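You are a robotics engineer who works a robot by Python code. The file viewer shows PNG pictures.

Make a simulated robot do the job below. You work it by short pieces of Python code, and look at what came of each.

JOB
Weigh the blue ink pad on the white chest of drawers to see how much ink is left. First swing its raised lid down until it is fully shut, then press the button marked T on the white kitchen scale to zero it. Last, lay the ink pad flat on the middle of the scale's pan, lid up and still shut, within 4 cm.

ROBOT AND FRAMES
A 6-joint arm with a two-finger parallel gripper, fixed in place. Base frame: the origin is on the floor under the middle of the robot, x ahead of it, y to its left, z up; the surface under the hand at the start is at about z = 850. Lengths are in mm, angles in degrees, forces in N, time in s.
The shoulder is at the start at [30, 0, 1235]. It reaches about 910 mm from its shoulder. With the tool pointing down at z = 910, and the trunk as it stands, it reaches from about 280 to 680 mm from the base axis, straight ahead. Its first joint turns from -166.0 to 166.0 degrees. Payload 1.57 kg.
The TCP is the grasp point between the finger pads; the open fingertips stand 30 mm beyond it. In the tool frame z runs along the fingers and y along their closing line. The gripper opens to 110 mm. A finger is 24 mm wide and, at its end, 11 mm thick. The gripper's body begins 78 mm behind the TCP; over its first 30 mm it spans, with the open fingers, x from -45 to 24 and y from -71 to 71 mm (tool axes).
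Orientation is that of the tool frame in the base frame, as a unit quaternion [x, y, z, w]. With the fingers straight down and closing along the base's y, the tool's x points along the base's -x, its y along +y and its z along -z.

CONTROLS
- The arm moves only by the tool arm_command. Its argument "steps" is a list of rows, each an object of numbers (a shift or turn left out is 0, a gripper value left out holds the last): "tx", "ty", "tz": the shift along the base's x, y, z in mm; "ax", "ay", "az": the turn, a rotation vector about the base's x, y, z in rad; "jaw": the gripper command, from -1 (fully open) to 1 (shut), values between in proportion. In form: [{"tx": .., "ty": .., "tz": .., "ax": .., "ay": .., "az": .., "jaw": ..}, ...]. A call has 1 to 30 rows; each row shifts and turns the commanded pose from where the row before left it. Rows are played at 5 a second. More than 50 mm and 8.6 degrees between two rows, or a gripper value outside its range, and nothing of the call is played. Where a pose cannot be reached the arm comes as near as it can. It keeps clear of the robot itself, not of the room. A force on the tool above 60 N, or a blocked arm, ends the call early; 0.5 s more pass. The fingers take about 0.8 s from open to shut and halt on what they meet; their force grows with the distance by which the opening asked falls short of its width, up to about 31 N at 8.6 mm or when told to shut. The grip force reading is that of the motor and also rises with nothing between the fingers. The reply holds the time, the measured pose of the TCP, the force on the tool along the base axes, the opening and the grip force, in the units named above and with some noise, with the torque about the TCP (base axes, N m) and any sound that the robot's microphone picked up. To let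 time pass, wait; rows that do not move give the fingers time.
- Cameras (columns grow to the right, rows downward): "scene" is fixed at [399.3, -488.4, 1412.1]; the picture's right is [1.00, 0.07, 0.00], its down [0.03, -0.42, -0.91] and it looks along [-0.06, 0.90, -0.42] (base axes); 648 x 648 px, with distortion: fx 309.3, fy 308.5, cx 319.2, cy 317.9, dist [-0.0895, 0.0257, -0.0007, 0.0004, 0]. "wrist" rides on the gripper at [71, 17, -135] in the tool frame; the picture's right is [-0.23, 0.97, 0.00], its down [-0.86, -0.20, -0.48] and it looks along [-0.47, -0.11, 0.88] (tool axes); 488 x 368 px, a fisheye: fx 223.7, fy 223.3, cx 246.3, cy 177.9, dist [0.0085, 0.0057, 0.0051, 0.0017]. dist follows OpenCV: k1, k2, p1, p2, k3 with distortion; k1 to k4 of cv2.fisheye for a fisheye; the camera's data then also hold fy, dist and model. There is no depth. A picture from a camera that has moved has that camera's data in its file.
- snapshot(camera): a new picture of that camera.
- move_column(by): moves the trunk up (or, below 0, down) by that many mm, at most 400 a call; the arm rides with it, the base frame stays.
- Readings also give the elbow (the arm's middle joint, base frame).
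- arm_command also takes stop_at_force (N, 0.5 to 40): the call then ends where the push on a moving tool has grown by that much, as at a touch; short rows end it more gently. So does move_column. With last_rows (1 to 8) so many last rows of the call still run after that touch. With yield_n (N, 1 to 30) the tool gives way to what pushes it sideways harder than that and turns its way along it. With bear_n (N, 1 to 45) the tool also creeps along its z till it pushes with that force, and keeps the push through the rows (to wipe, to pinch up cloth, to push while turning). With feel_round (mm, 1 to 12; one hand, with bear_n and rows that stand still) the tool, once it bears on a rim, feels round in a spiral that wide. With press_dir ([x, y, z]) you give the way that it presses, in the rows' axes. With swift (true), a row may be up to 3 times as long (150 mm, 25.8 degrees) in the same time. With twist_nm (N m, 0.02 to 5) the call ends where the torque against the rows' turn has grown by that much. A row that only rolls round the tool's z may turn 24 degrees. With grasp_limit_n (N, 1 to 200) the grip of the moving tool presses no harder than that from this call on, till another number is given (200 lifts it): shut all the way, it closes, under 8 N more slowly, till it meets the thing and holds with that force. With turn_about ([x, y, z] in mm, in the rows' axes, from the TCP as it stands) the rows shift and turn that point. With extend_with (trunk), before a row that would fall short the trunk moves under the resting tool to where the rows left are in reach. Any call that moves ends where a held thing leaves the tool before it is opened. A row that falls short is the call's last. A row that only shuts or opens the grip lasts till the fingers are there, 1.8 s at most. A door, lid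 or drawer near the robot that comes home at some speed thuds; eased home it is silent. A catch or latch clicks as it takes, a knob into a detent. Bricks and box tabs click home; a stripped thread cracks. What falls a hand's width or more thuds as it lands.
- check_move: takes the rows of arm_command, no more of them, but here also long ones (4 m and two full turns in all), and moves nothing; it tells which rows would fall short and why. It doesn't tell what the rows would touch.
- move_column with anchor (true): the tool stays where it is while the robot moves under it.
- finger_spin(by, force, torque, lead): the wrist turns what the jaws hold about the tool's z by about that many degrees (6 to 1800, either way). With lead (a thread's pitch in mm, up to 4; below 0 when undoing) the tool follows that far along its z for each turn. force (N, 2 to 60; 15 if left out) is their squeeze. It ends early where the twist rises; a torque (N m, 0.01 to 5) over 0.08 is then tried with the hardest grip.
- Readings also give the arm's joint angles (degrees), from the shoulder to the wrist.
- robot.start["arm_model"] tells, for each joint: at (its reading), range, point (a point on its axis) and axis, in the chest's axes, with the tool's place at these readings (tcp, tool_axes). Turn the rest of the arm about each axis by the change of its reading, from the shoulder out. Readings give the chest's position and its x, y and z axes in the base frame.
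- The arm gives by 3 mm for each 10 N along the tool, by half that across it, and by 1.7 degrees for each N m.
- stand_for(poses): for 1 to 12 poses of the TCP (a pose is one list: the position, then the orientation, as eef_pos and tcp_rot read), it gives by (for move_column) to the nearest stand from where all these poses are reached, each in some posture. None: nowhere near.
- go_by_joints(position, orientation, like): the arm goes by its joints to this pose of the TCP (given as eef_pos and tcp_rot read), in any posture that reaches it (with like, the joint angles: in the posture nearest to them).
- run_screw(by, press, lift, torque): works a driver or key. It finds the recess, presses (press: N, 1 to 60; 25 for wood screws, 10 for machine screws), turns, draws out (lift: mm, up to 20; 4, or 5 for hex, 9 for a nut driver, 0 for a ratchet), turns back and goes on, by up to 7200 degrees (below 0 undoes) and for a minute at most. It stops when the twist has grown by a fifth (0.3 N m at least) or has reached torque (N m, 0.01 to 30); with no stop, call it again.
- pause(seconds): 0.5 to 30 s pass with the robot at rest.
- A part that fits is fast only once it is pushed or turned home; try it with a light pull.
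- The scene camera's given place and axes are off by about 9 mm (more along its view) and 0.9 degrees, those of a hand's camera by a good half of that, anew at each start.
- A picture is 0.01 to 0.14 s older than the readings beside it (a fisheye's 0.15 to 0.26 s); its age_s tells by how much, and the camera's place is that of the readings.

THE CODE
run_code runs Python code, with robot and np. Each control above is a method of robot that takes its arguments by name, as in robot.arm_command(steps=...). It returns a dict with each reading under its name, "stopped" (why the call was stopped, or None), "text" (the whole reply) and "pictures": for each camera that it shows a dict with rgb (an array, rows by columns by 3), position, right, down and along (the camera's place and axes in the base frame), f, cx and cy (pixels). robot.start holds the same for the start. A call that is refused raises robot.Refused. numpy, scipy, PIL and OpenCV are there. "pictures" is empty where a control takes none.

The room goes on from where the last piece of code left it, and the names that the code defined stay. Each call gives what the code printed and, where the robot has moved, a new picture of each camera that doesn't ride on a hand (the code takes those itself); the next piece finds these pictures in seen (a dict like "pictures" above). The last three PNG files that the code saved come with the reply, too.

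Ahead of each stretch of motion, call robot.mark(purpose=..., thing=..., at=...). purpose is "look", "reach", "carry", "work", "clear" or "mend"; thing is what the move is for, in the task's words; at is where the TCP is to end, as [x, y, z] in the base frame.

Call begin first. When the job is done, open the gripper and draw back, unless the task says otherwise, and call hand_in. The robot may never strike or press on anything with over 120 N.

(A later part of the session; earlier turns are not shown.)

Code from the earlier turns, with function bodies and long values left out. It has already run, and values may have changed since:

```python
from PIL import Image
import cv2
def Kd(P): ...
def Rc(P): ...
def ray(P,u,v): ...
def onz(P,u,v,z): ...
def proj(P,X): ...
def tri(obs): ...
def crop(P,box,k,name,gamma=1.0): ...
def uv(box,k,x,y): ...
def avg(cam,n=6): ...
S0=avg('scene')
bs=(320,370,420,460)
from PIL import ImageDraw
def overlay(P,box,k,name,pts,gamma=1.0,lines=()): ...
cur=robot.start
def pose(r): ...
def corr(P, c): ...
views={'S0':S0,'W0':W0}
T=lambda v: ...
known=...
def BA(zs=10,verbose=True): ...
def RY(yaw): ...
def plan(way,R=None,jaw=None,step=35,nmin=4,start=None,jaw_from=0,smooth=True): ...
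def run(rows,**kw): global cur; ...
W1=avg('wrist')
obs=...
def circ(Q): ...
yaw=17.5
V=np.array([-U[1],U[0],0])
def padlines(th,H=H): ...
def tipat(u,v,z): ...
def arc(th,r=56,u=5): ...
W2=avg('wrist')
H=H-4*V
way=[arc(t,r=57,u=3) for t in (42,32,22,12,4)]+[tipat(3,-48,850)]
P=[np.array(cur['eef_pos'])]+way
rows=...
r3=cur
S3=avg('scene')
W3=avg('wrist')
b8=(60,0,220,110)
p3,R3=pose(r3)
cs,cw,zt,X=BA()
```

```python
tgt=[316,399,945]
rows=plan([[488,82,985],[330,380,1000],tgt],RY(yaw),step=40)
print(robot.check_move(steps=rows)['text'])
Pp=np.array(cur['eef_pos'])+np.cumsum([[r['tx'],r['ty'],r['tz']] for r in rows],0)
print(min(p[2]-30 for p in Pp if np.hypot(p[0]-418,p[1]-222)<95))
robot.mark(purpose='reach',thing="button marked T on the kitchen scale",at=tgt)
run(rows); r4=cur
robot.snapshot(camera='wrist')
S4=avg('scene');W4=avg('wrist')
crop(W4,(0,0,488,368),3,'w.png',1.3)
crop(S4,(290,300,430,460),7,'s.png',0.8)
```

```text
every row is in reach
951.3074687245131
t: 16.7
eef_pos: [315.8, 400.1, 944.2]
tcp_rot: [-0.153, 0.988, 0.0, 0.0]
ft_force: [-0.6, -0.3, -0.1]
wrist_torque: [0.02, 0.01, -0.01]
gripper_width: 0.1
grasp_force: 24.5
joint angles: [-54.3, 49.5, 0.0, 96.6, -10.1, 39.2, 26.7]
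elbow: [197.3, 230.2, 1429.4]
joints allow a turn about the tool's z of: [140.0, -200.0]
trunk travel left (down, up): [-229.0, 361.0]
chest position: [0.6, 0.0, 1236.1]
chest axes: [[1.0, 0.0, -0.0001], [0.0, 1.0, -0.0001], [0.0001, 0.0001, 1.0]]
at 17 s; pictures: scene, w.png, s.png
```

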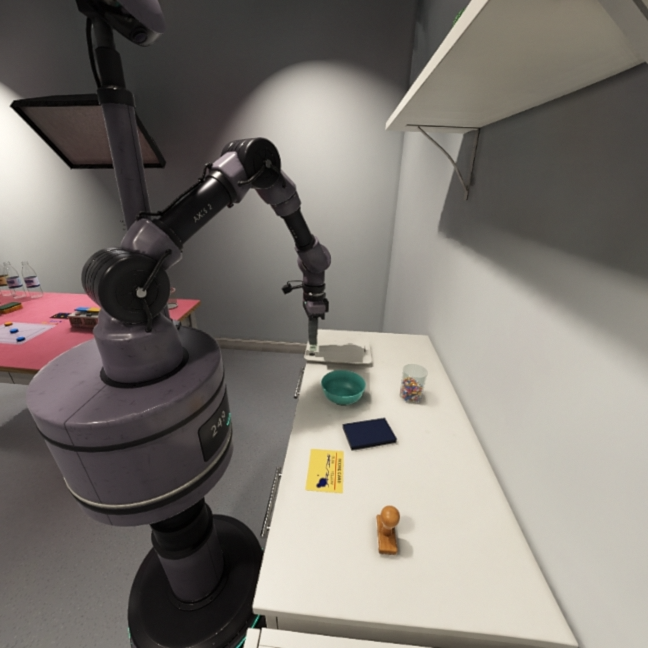

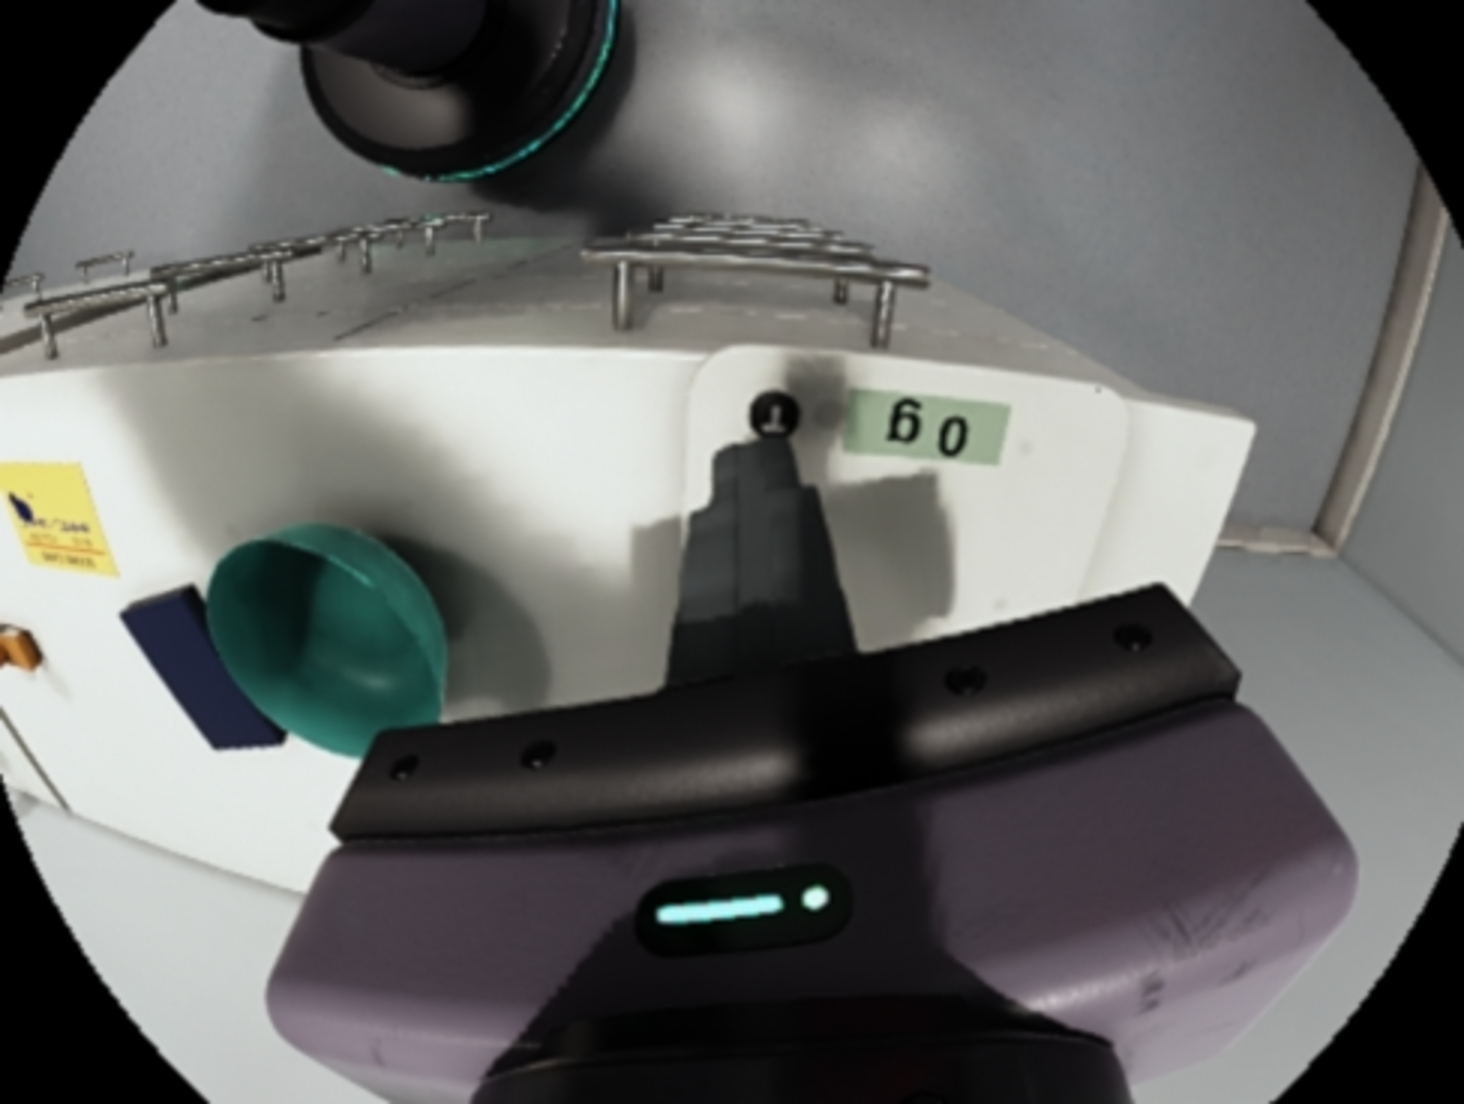

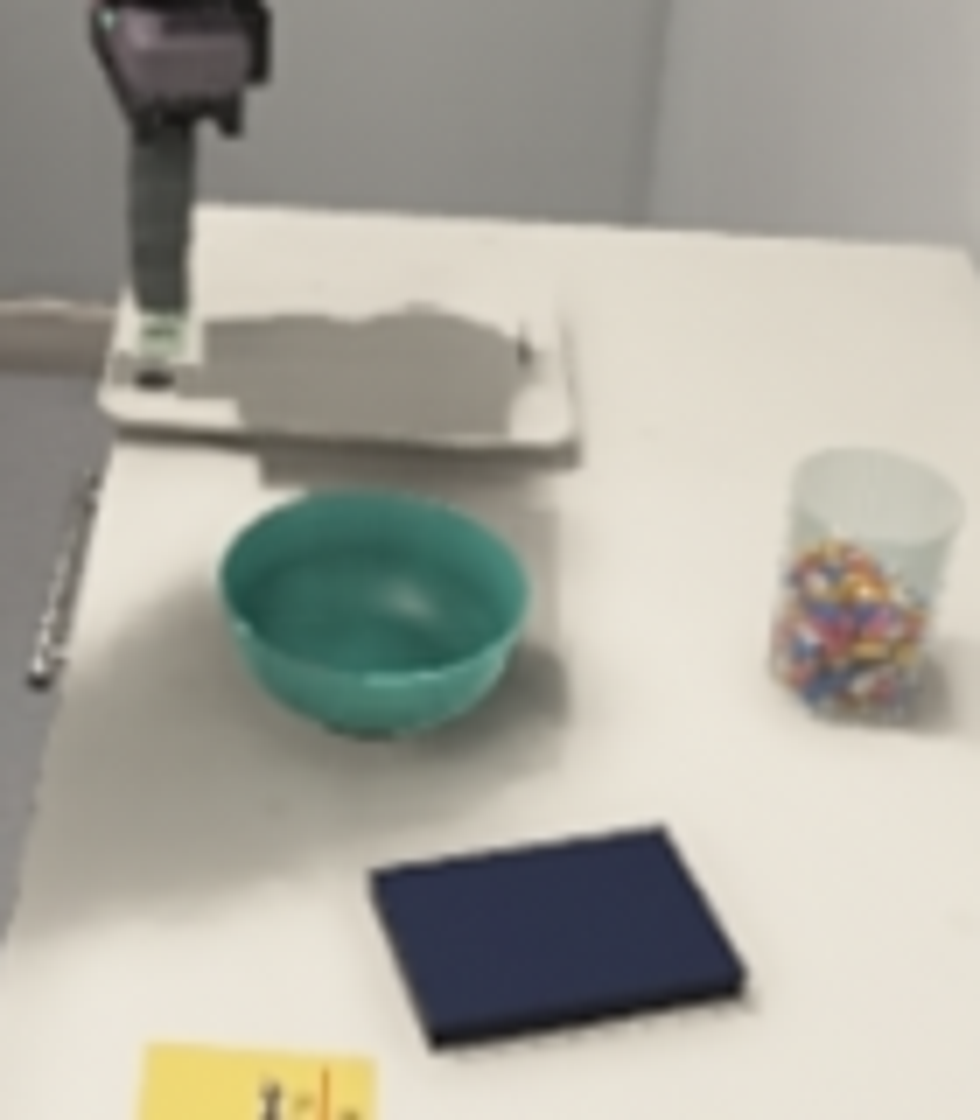

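```python
b9=(220,105,390,195)
crop(W4,b9,8,'w.png',1.0)
views['W4']=W4
for k,a in [('btn',(774,415)),('d1',(849,389)),('d2',(843,451)),('d3',(999,465)),('d4',(1012,405)),('cardA',(119,577)),('cardD',(81,463))]: obs.append(('W4',k,*uv((0,0),3,*a),.6))
p4,R4=pose(r4)
known.append(('S0',p4+R4@np.array([0,-9,29.5]),*uv((290,300),7,165,313),.8))
cs,cw,zt,X=BA(zs=2)
Wc4=corr(W4,cw);Wc1=corr(W1,cw);Sc=corr(S0,cs)
def ortho(P,x0,x1,y0,y1,z,k,name,gamma=1):
    xs=np.arange(x0,x1,1/k);ys=np.arange(y1,y0,-1/k)
    G=np.stack(list(np.meshgrid(xs,ys))+[np.full((len(ys),len(xs)),z)],-1)
    m=proj(P,G.reshape(-1,3)).reshape(len(ys),len(xs),2).astype(np.float32)
    a=cv2.remap(np.array(P['rgb'],np.float32),m[...,0],m[...,1],cv2.INTER_CUBIC)
    im=Image.fromarray((255*(np.clip(a,0,255)/255)**gamma).astype(np.uint8));d=ImageDraw.Draw(im)
    for x in range(int(np.ceil(x0/20)*20),x1,20):
        d.text(((x-x0)*k,2),str(x),fill=(255,0,0))
        for y in range(int(np.ceil(y0/20)*20),y1,20):
            d.ellipse(((x-x0)*k-1,(y1-y)*k-1,(x-x0)*k+1,(y1-y)*k+1),fill=(255,0,0))
            d.text((2,(y1-y)*k),str(y),fill=(255,0,0))
    im.save(name)
ortho(Wc4,270,530,340,560,871,4,'o4.png',2);ortho(Wc1,270,530,340,560,871,4,'o1.png',2)
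```

```text
cs [4.44, -9.11, 26.3, -0.39, -0.5, -0.97] cw [-3.45, 2.66, -4.21, 0.75, -1.11, 0.63] z 848.9867275075109 1.0414876147125878 cost 82.19608794341956 maxres 3.8087952308794684
baseBL [420.2 106.3 849.2] [0.9 1.2 2. ]
btn [312.4 406.1 864.3] [0.7 0.7 1.5]
cardA [423.4  31.5 848.8] [0.6 0.6 1.1]
cardB [422.9 -74.2 849. ] [0.7 0.7 1.1]
cardC [349.1 -73.7 849.2] [0.7 0.7 1.1]
cardD [349.4  31.3 848.8] [0.7 0.7 1.1]
d1 [300.9 430.6 864.9] [0.7 0.8 1.5]
d2 [324.  431.3 863.6] [0.8 0.8 1.5]
d3 [324.4 490.3 863.5] [0.8 1.1 1.7]
d4 [300.7 490.2 864. ] [0.8 1.1 1.8]
dot [371.2 -37.7 849. ] [0.7 0.6 1.1]
frontL [440.8  37.5 848.6] [1.  1.1 1.9]
frontR [544.4  69.9 847.6] [1.1 1.3 2.1]
hingeL [419.5 108.8 856.1] [1.2 4.7 6.1]
hingeR [521.9 140.  850.5] [1.1 1.4 2.3]
knob [ 499.3 -151.2  909.4] [0.8 0.8 1.3]
lidTL [411.2 138.6 917.9] [0.9 1.  1.6]
lidTR [515.1 160.7 924.6] [2.  9.1 8.6]
logo [488.  462.6 860.4] [1.9 6.  5.5]
tcorner [ 295. -270.  849.] [1.1 0.9 1.1]
at 17 s; pictures: w.png, o4.png, o1.png
```

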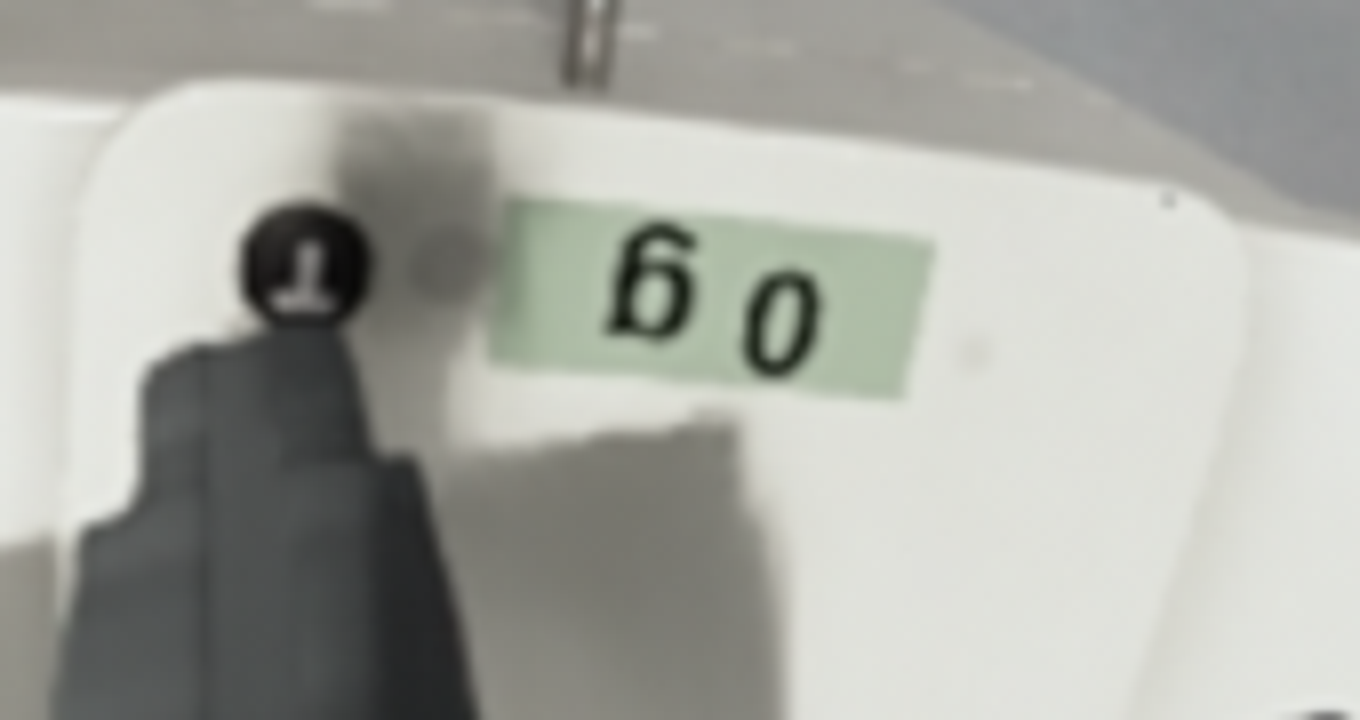

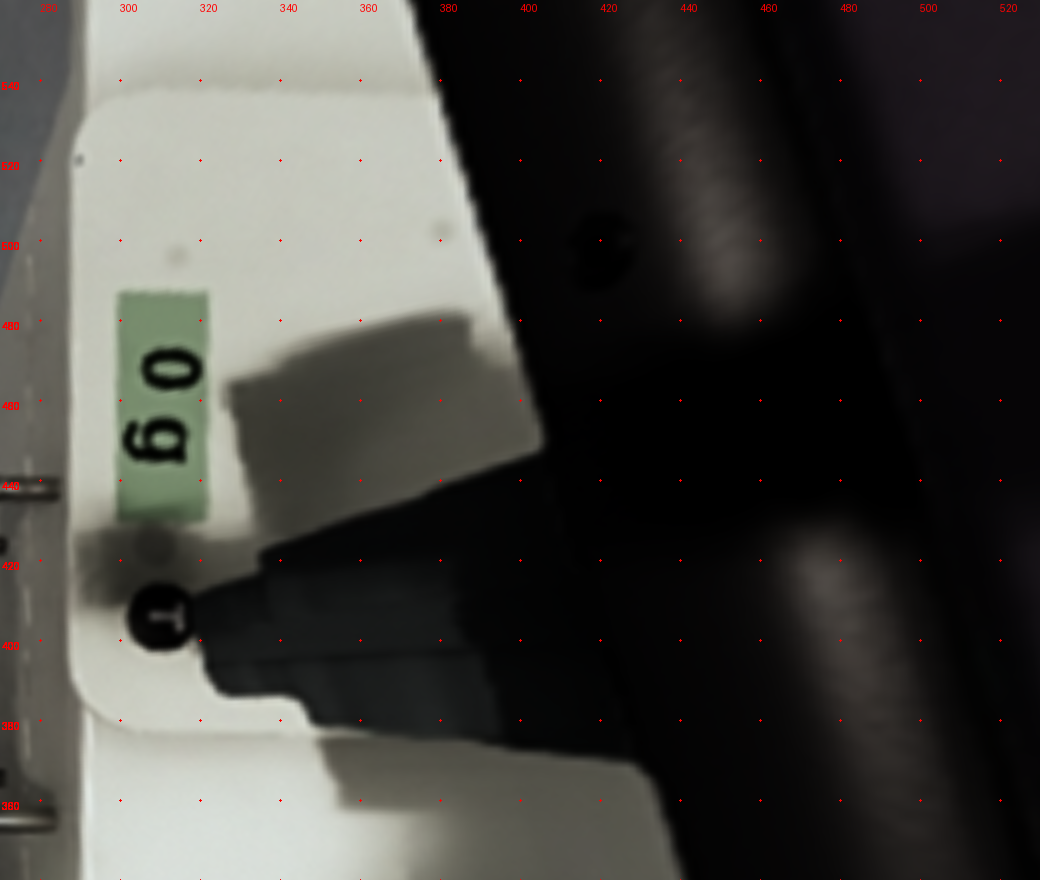

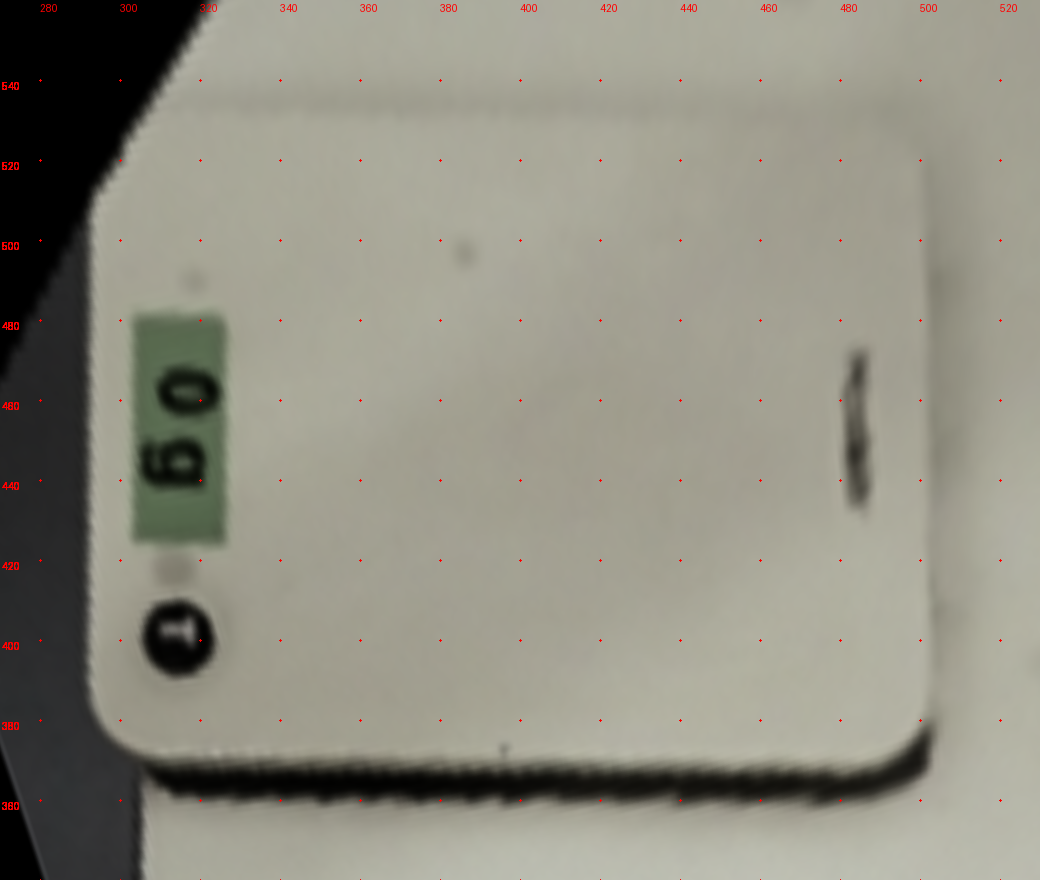

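```python
robot.mark(purpose='reach',thing="button marked T on the kitchen scale",at=[313.5,406,907])
run(plan([[313.5,406,907]],RY(yaw),step=15))
z_before=cur['eef_pos'][2]
robot.mark(purpose='work',thing="button marked T on the kitchen scale",at=[313.5,406,895])
run([dict(tz=-2.)]*2+[dict(tz=-1.2)]*14+[dict(tz=6.),dict(tz=12.),dict(tz=14.),dict(tz=8.)],stop_at_force=6,last_rows=4)
robot.snapshot(camera='wrist')
W5=avg('wrist');S5=avg('scene')
crop(W5,b9,8,'w.png',1.0)
crop(S5,(290,300,430,460),7,'s.png',0.8)
```

```text
t: 17.7
eef_pos: [314.3, 405.0, 907.3]
tcp_rot: [-0.153, 0.988, -0.001, -0.001]
ft_force: [-0.5, 0.5, -0.2]
wrist_torque: [0.02, 0.02, 0.01]
gripper_width: 0.1
grasp_force: 24.4
joint angles: [-55.1, 54.7, 0.0, 94.3, -9.3, 36.1, 28.3]
elbow: [201.4, 249.2, 1402.0]
joints allow a turn about the tool's z of: [140.0, -200.0]
trunk travel left (down, up): [-229.0, 361.0]
chest position: [0.6, 0.0, 1236.1]
chest axes: [[1.0, 0.0, -0.0001], [0.0, 1.0, -0.0001], [0.0001, 0.0001, 1.0]]
t: 21.6
eef_pos: [313.8, 403.1, 937.5]
tcp_rot: [-0.153, 0.988, 0.0, 0.0]
ft_force: [-0.5, 0.3, 0.4]
wrist_torque: [0.0, 0.01, -0.01]
gripper_width: 0.1
grasp_force: 24.1
joint angles: [-54.9, 50.7, 0.0, 95.9, -10.0, 38.9, 27.4]
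elbow: [195.8, 236.6, 1425.6]
joints allow a turn about the tool's z of: [140.0, -200.0]
a touch in row 11; it went on from row 17
trunk travel left (down, up): [-229.0, 361.0]
chest position: [0.4, -0.2, 1236.1]
chest axes: [[1.0, 0.0, 0.0001], [0.0, 1.0, 0.0001], [-0.0001, -0.0001, 1.0]]
heard: click
at 22 s; pictures: scene, w.png, s.png
```

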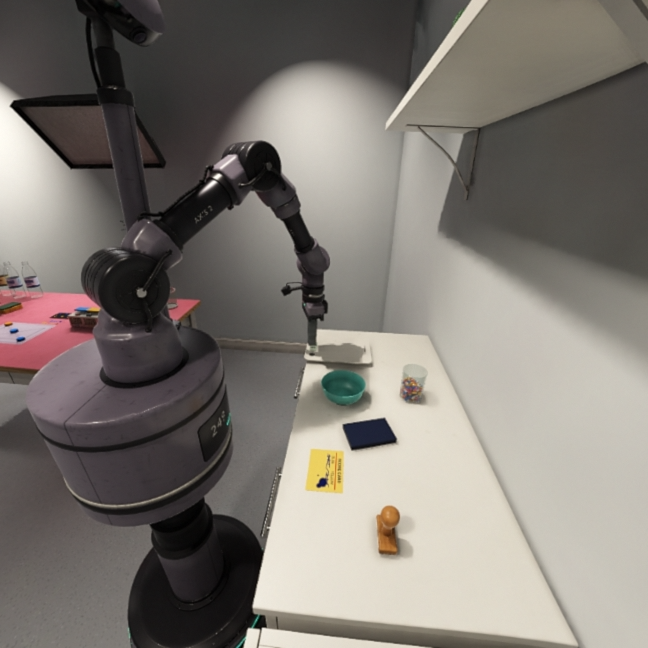

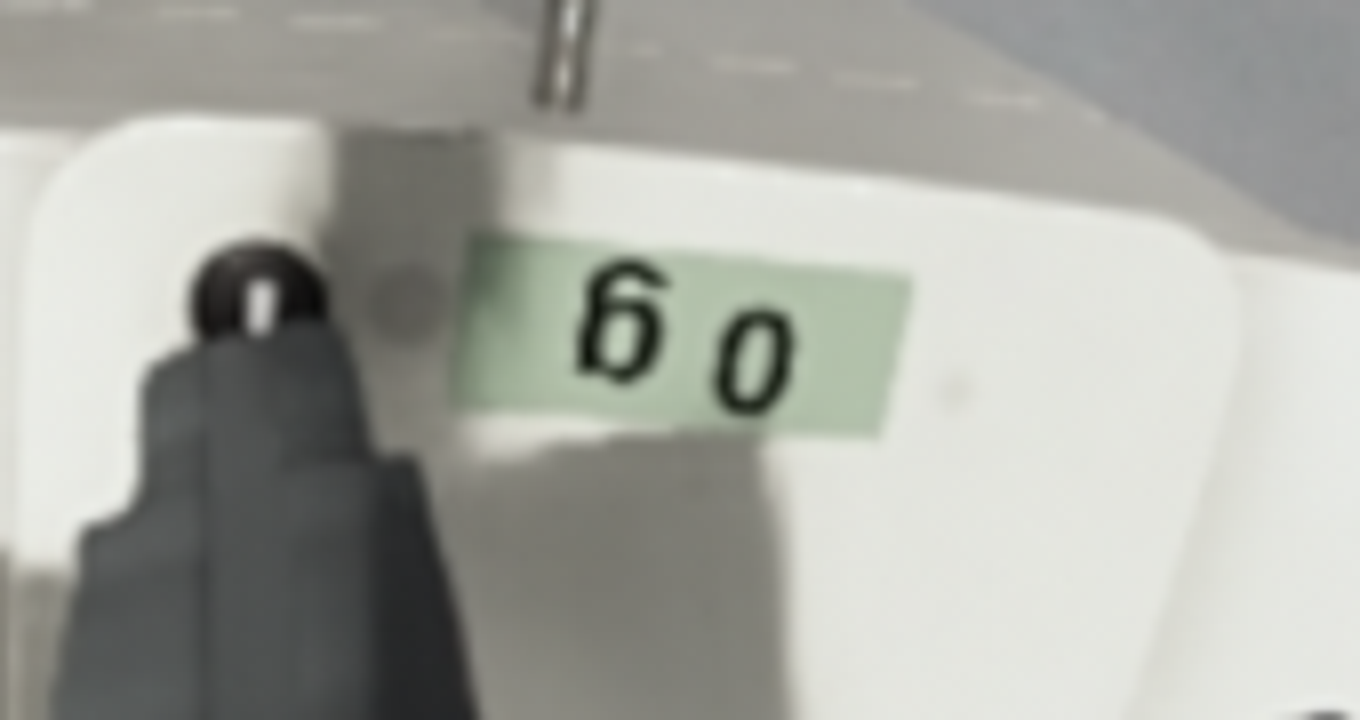

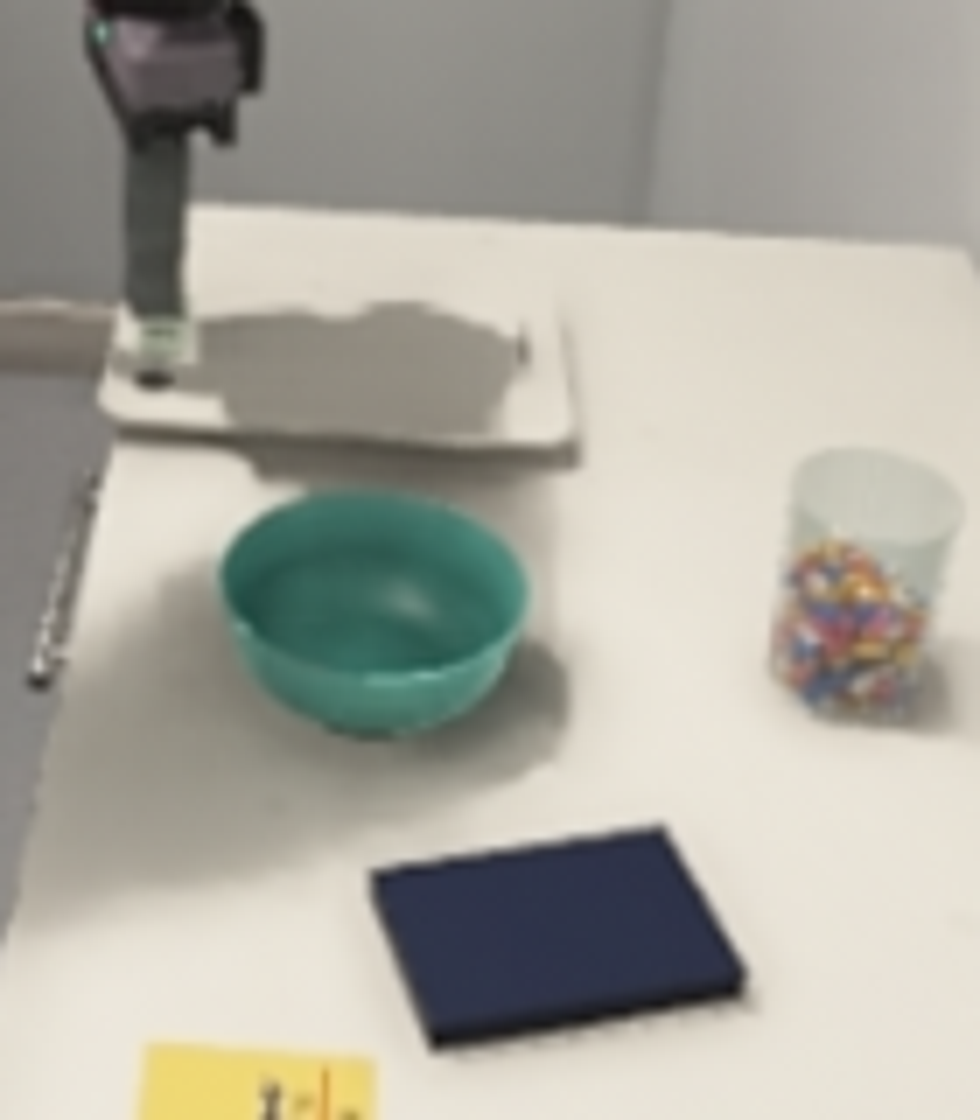

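```python
Wc3=corr(W3,cw)
FL=onz(Wc3,*uv((190,65),10,126,342),864);BL=onz(Wc3,*uv((190,65),10,1057,172),864);BR=onz(Wc3,*uv((120,20),4,764,705),864);Fm=onz(Wc3,*uv((120,20),4,432,640),864)
print(FL,BL,BR,Fm,np.linalg.norm(FL-BL),np.linalg.norm(BR-BL),np.degrees(np.arctan2(*(BR-BL)[[1,0]])),np.degrees(np.arctan2(*(Fm-FL)[[1,0]])),(FL+BR)/2)
Sc4=corr(S4,cs)
Q=np.array([onz(Sc4,*uv((290,300),7,*a),864) for a in [(368,871),(665,824),(748,970),(432,1025)]]);print(Q,Q.mean(0))
ortho(Wc3,400,580,10,170,864,6,'o3.png',0.6)
```

```text
[440.6  34.9 864. ] [423.3 104.  864. ] [521.9 132.6 864. ] [509.3  56.1 864. ] 71.28917408203372 102.6408431635802 16.136511607032546 17.1645889928603 [481.2  83.7 864. ]
[[418.5  97.9 864. ]
 [523.3 129.4 864. ]
 [543.6  62.9 864. ]
 [439.9  32.  864. ]] [481.3  80.5 864. ]
at 22 s; pictures: o3.png
```

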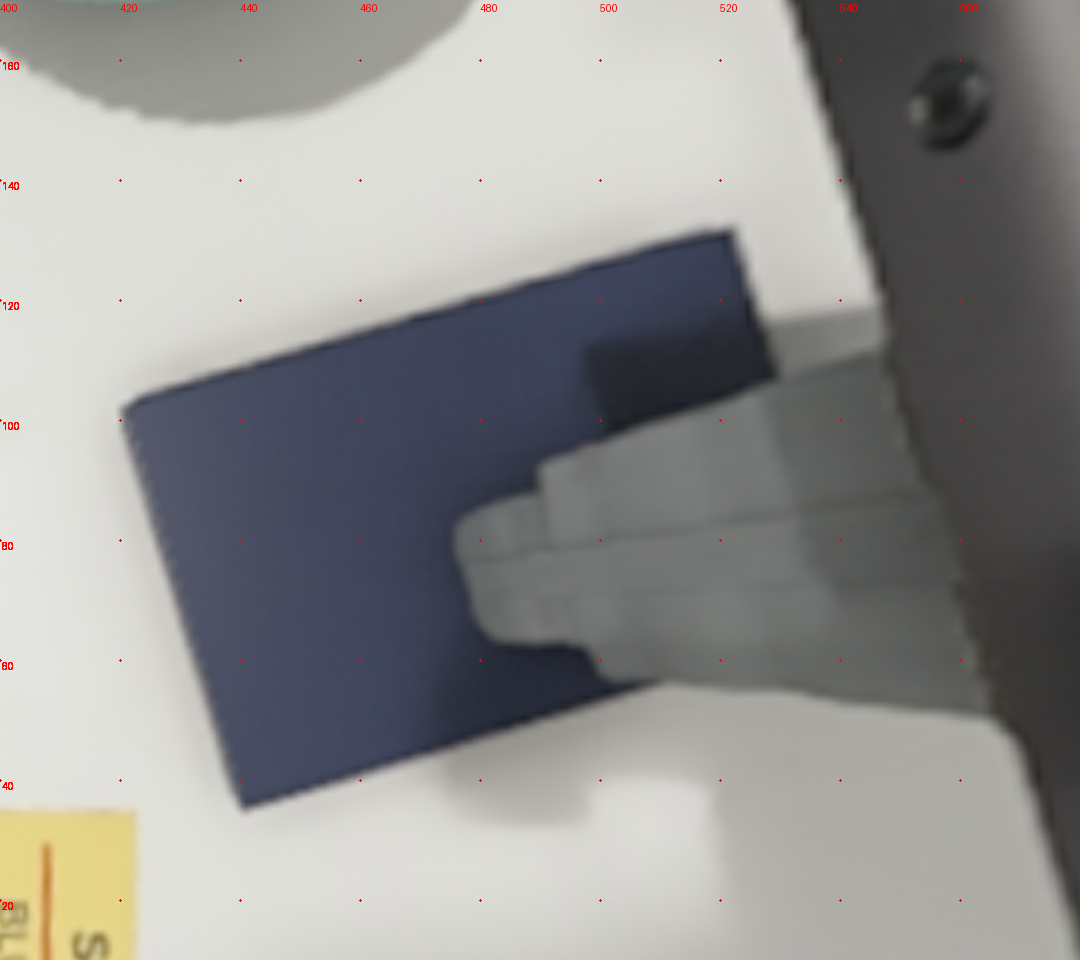

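```python
yaw=16.8
tgt=[481.5,84,905]
rows=plan([[335,365,990],[481.5,84,1000],tgt],RY(yaw),step=40,jaw=-0.75,jaw_from=3)
Pp=np.array(cur['eef_pos'])+np.cumsum([[r['tx'],r['ty'],r['tz']] for r in rows],0)
print(min(p[2]-30 for p in Pp if np.hypot(p[0]-418,p[1]-222)<135), robot.check_move(steps=rows)['text'])
robot.mark(purpose='reach',thing="blue ink pad",at=[481.5,84,881])
run(rows); r6=cur
robot.snapshot(camera='wrist')
S6=avg('scene');W6=avg('wrist')
p6,R6=pose(r6);hw=cur['gripper_width']/2
overlay(corr(W6,cw),(120,40,400,240),4,'w.png',[p6+R6@np.array([x,y,30]) for x in(-11,11) for y in(-hw,hw)],0.6)
ortho(corr(W6,cw),400,580,10,170,864,6,'o3.png',0.6)
```

```text
953.7406441715896 every row is in reach
t: 25.4
eef_pos: [482.1, 83.8, 904.2]
tcp_rot: [-0.147, 0.989, 0.0, -0.003]
ft_force: [0.0, -0.7, 0.1]
wrist_torque: [0.01, -0.02, 0.0]
gripper_width: 96.1
grasp_force: 0.0
joint angles: [-10.5, 51.9, 0.0, 102.6, -7.5, 29.8, -14.0]
elbow: [318.6, 52.9, 1418.2]
joints allow a turn about the tool's z of: [180.0, -160.0]
trunk travel left (down, up): [-229.0, 361.0]
chest position: [0.5, -0.2, 1236.1]
chest axes: [[1.0, 0.0, 0.0], [0.0, 1.0, 0.0001], [0.0, -0.0001, 1.0]]
at 25 s; pictures: scene, w.png, o3.png
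```

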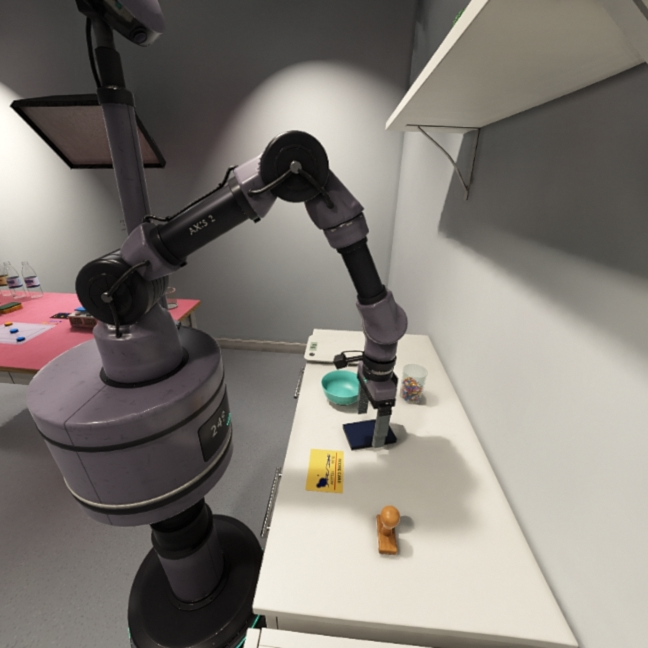

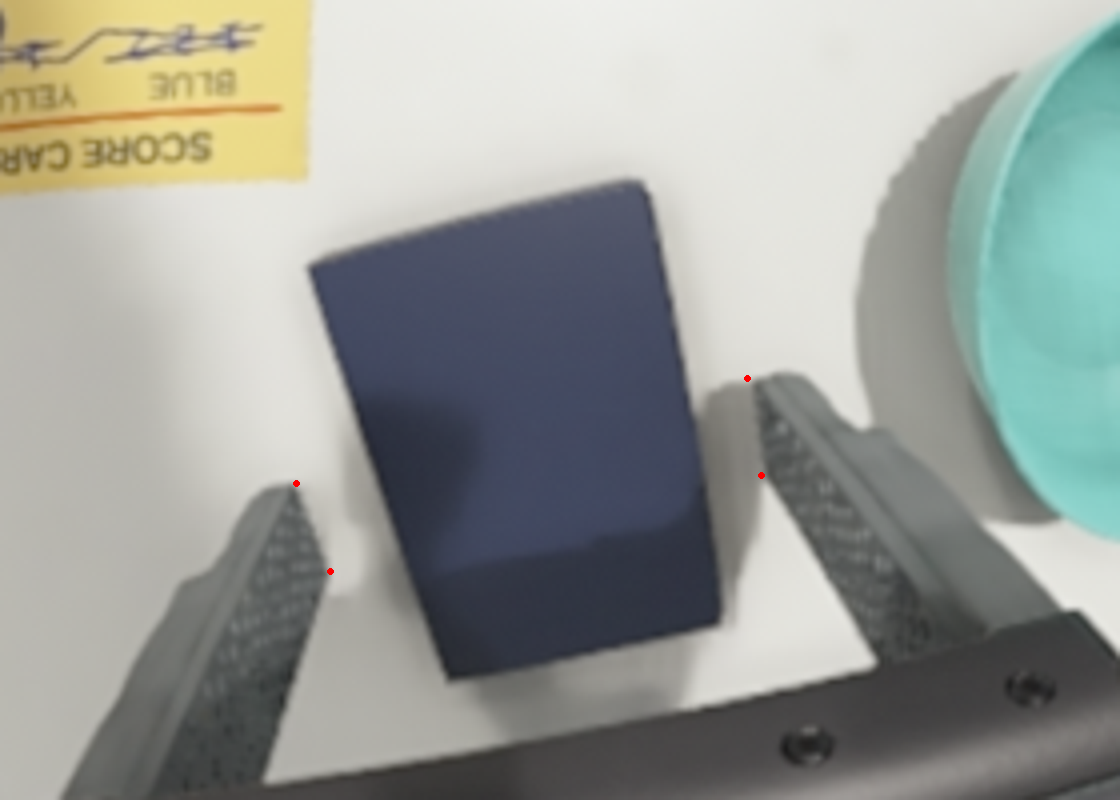

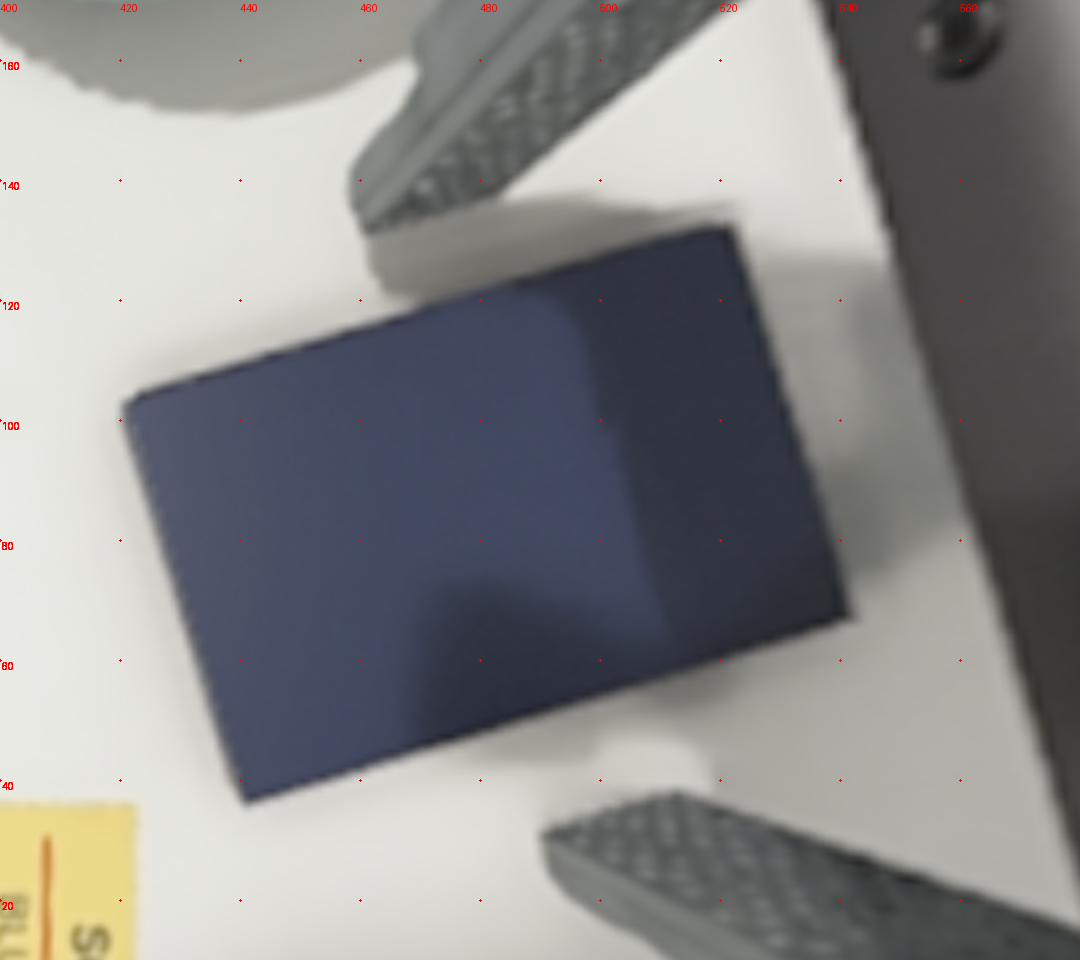

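```python
robot.mark(purpose='reach',thing="blue ink pad",at=[482,84,881.5])
run(plan([[482,84,881.5]],RY(yaw),step=5),stop_at_force=4)
if not cur['stopped']:
    run([dict(jaw=1.)],grasp_limit_n=15)
r7=cur
robot.snapshot(camera='wrist')
S7=avg('scene');W7=avg('wrist')
crop(W7,(120,40,400,240),4,'w.png',0.6);crop(S7,bs,10,'s.png',0.6)
```

```text
t: 27.1
eef_pos: [482.1, 85.6, 882.0]
tcp_rot: [-0.143, 0.99, 0.001, 0.001]
ft_force: [0.7, 0.7, 0.2]
wrist_torque: [0.0, -0.01, -0.02]
gripper_width: 96.1
grasp_force: 0.0
joint angles: [-10.7, 54.7, 0.0, 102.3, -6.7, 26.3, -12.4]
elbow: [327.1, 54.1, 1403.5]
joints allow a turn about the tool's z of: [180.0, -160.0]
trunk travel left (down, up): [-229.0, 361.0]
chest position: [0.5, -0.2, 1236.1]
chest axes: [[1.0, 0.0, 0.0], [0.0, 1.0, 0.0001], [0.0, -0.0001, 1.0]]
t: 28.7
eef_pos: [482.2, 85.7, 881.9]
tcp_rot: [-0.143, 0.99, 0.001, 0.001]
ft_force: [0.4, 0.2, 0.6]
mean force: [-0.12, -0.12, -0.18]
wrist_torque: [-0.01, 0.0, 0.02]
gripper_width: 72.8
grasp_force: 14.4
joint angles: [-10.7, 54.7, 0.0, 102.3, -6.7, 26.3, -12.3]
elbow: [327.1, 54.1, 1403.5]
joints allow a turn about the tool's z of: [180.0, -160.0]
trunk travel left (down, up): [-229.0, 361.0]
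chest position: [0.5, -0.1, 1236.1]
chest axes: [[1.0, 0.0, 0.0], [0.0, 1.0, 0.0], [0.0, 0.0, 1.0]]
at 29 s; pictures: scene, w.png, s.png
```

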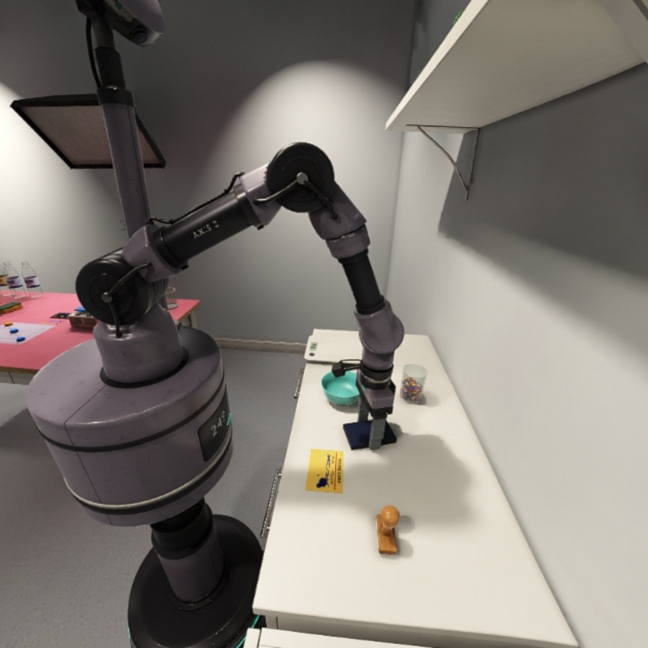

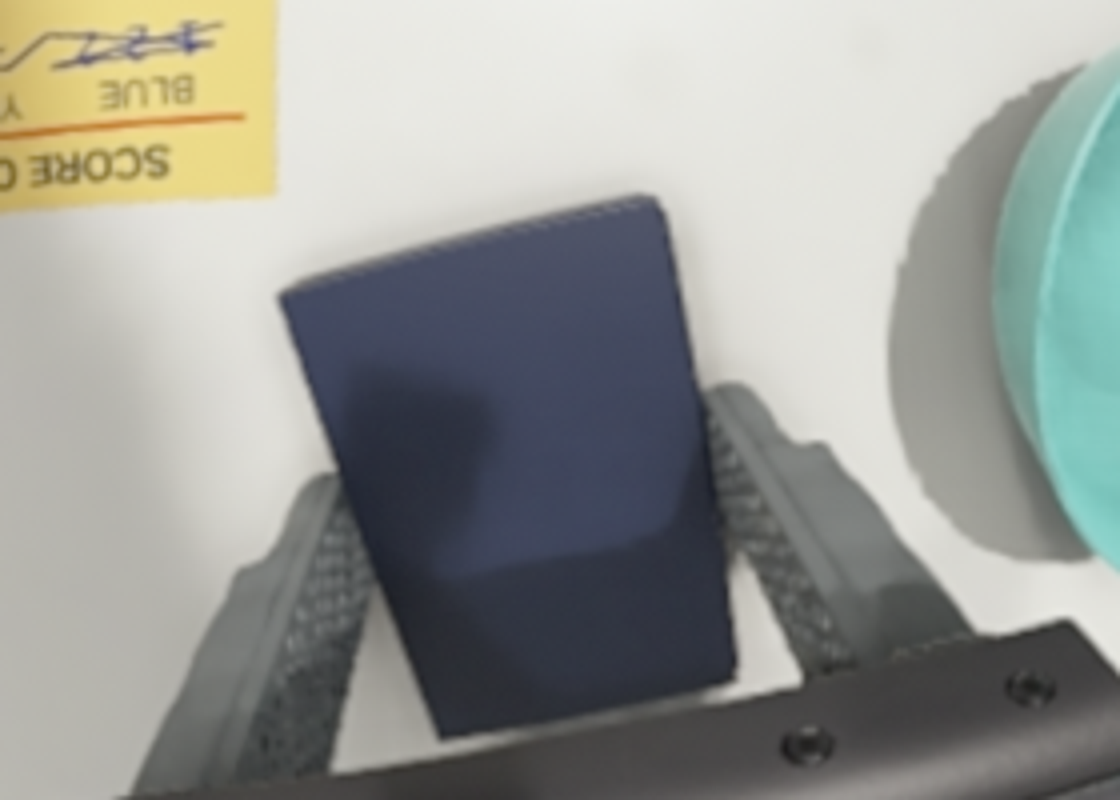

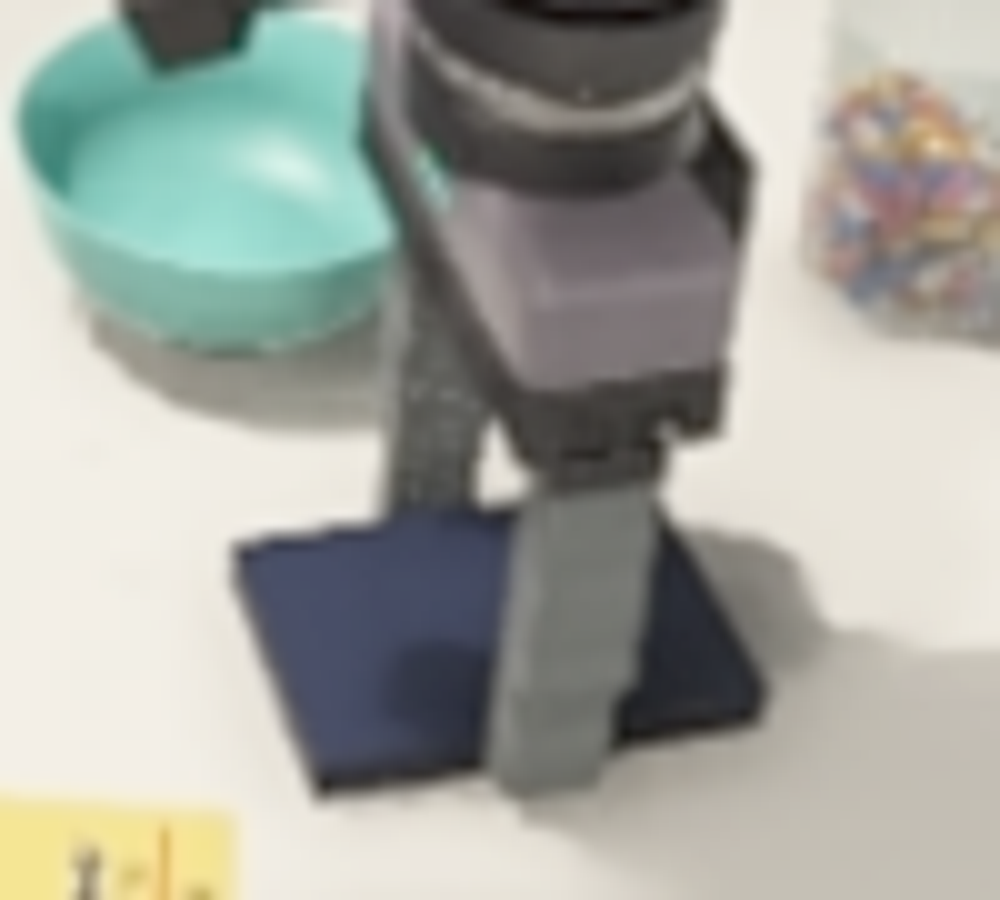

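```python
robot.mark(purpose='carry',thing="blue ink pad",at=[405,460,898])
run(plan([[482,86,925],[480,96,955]],RY(yaw),step=18))
robot.snapshot(camera='wrist')
S8=avg('scene');W8=avg('wrist')
crop(W8,(120,40,400,240),4,'w.png',0.6);crop(S8,bs,10,'s.png',0.6)
```

```text
t: 30.5
eef_pos: [479.0, 95.7, 955.8]
tcp_rot: [-0.148, 0.989, 0.001, -0.001]
ft_force: [-0.1, -0.7, 0.3]
wrist_torque: [0.02, 0.01, -0.01]
gripper_width: 72.8
grasp_force: 14.8
joint angles: [-11.9, 44.8, 0.0, 104.7, -9.0, 35.5, -14.2]
elbow: [291.2, 57.4, 1451.2]
joints allow a turn about the tool's z of: [180.0, -160.0]
trunk travel left (down, up): [-229.0, 361.0]
chest position: [0.6, -0.2, 1236.1]
chest axes: [[1.0, 0.0, -0.0001], [0.0, 1.0, 0.0001], [0.0001, -0.0001, 1.0]]
at 31 s; pictures: scene, w.png, s.png
```

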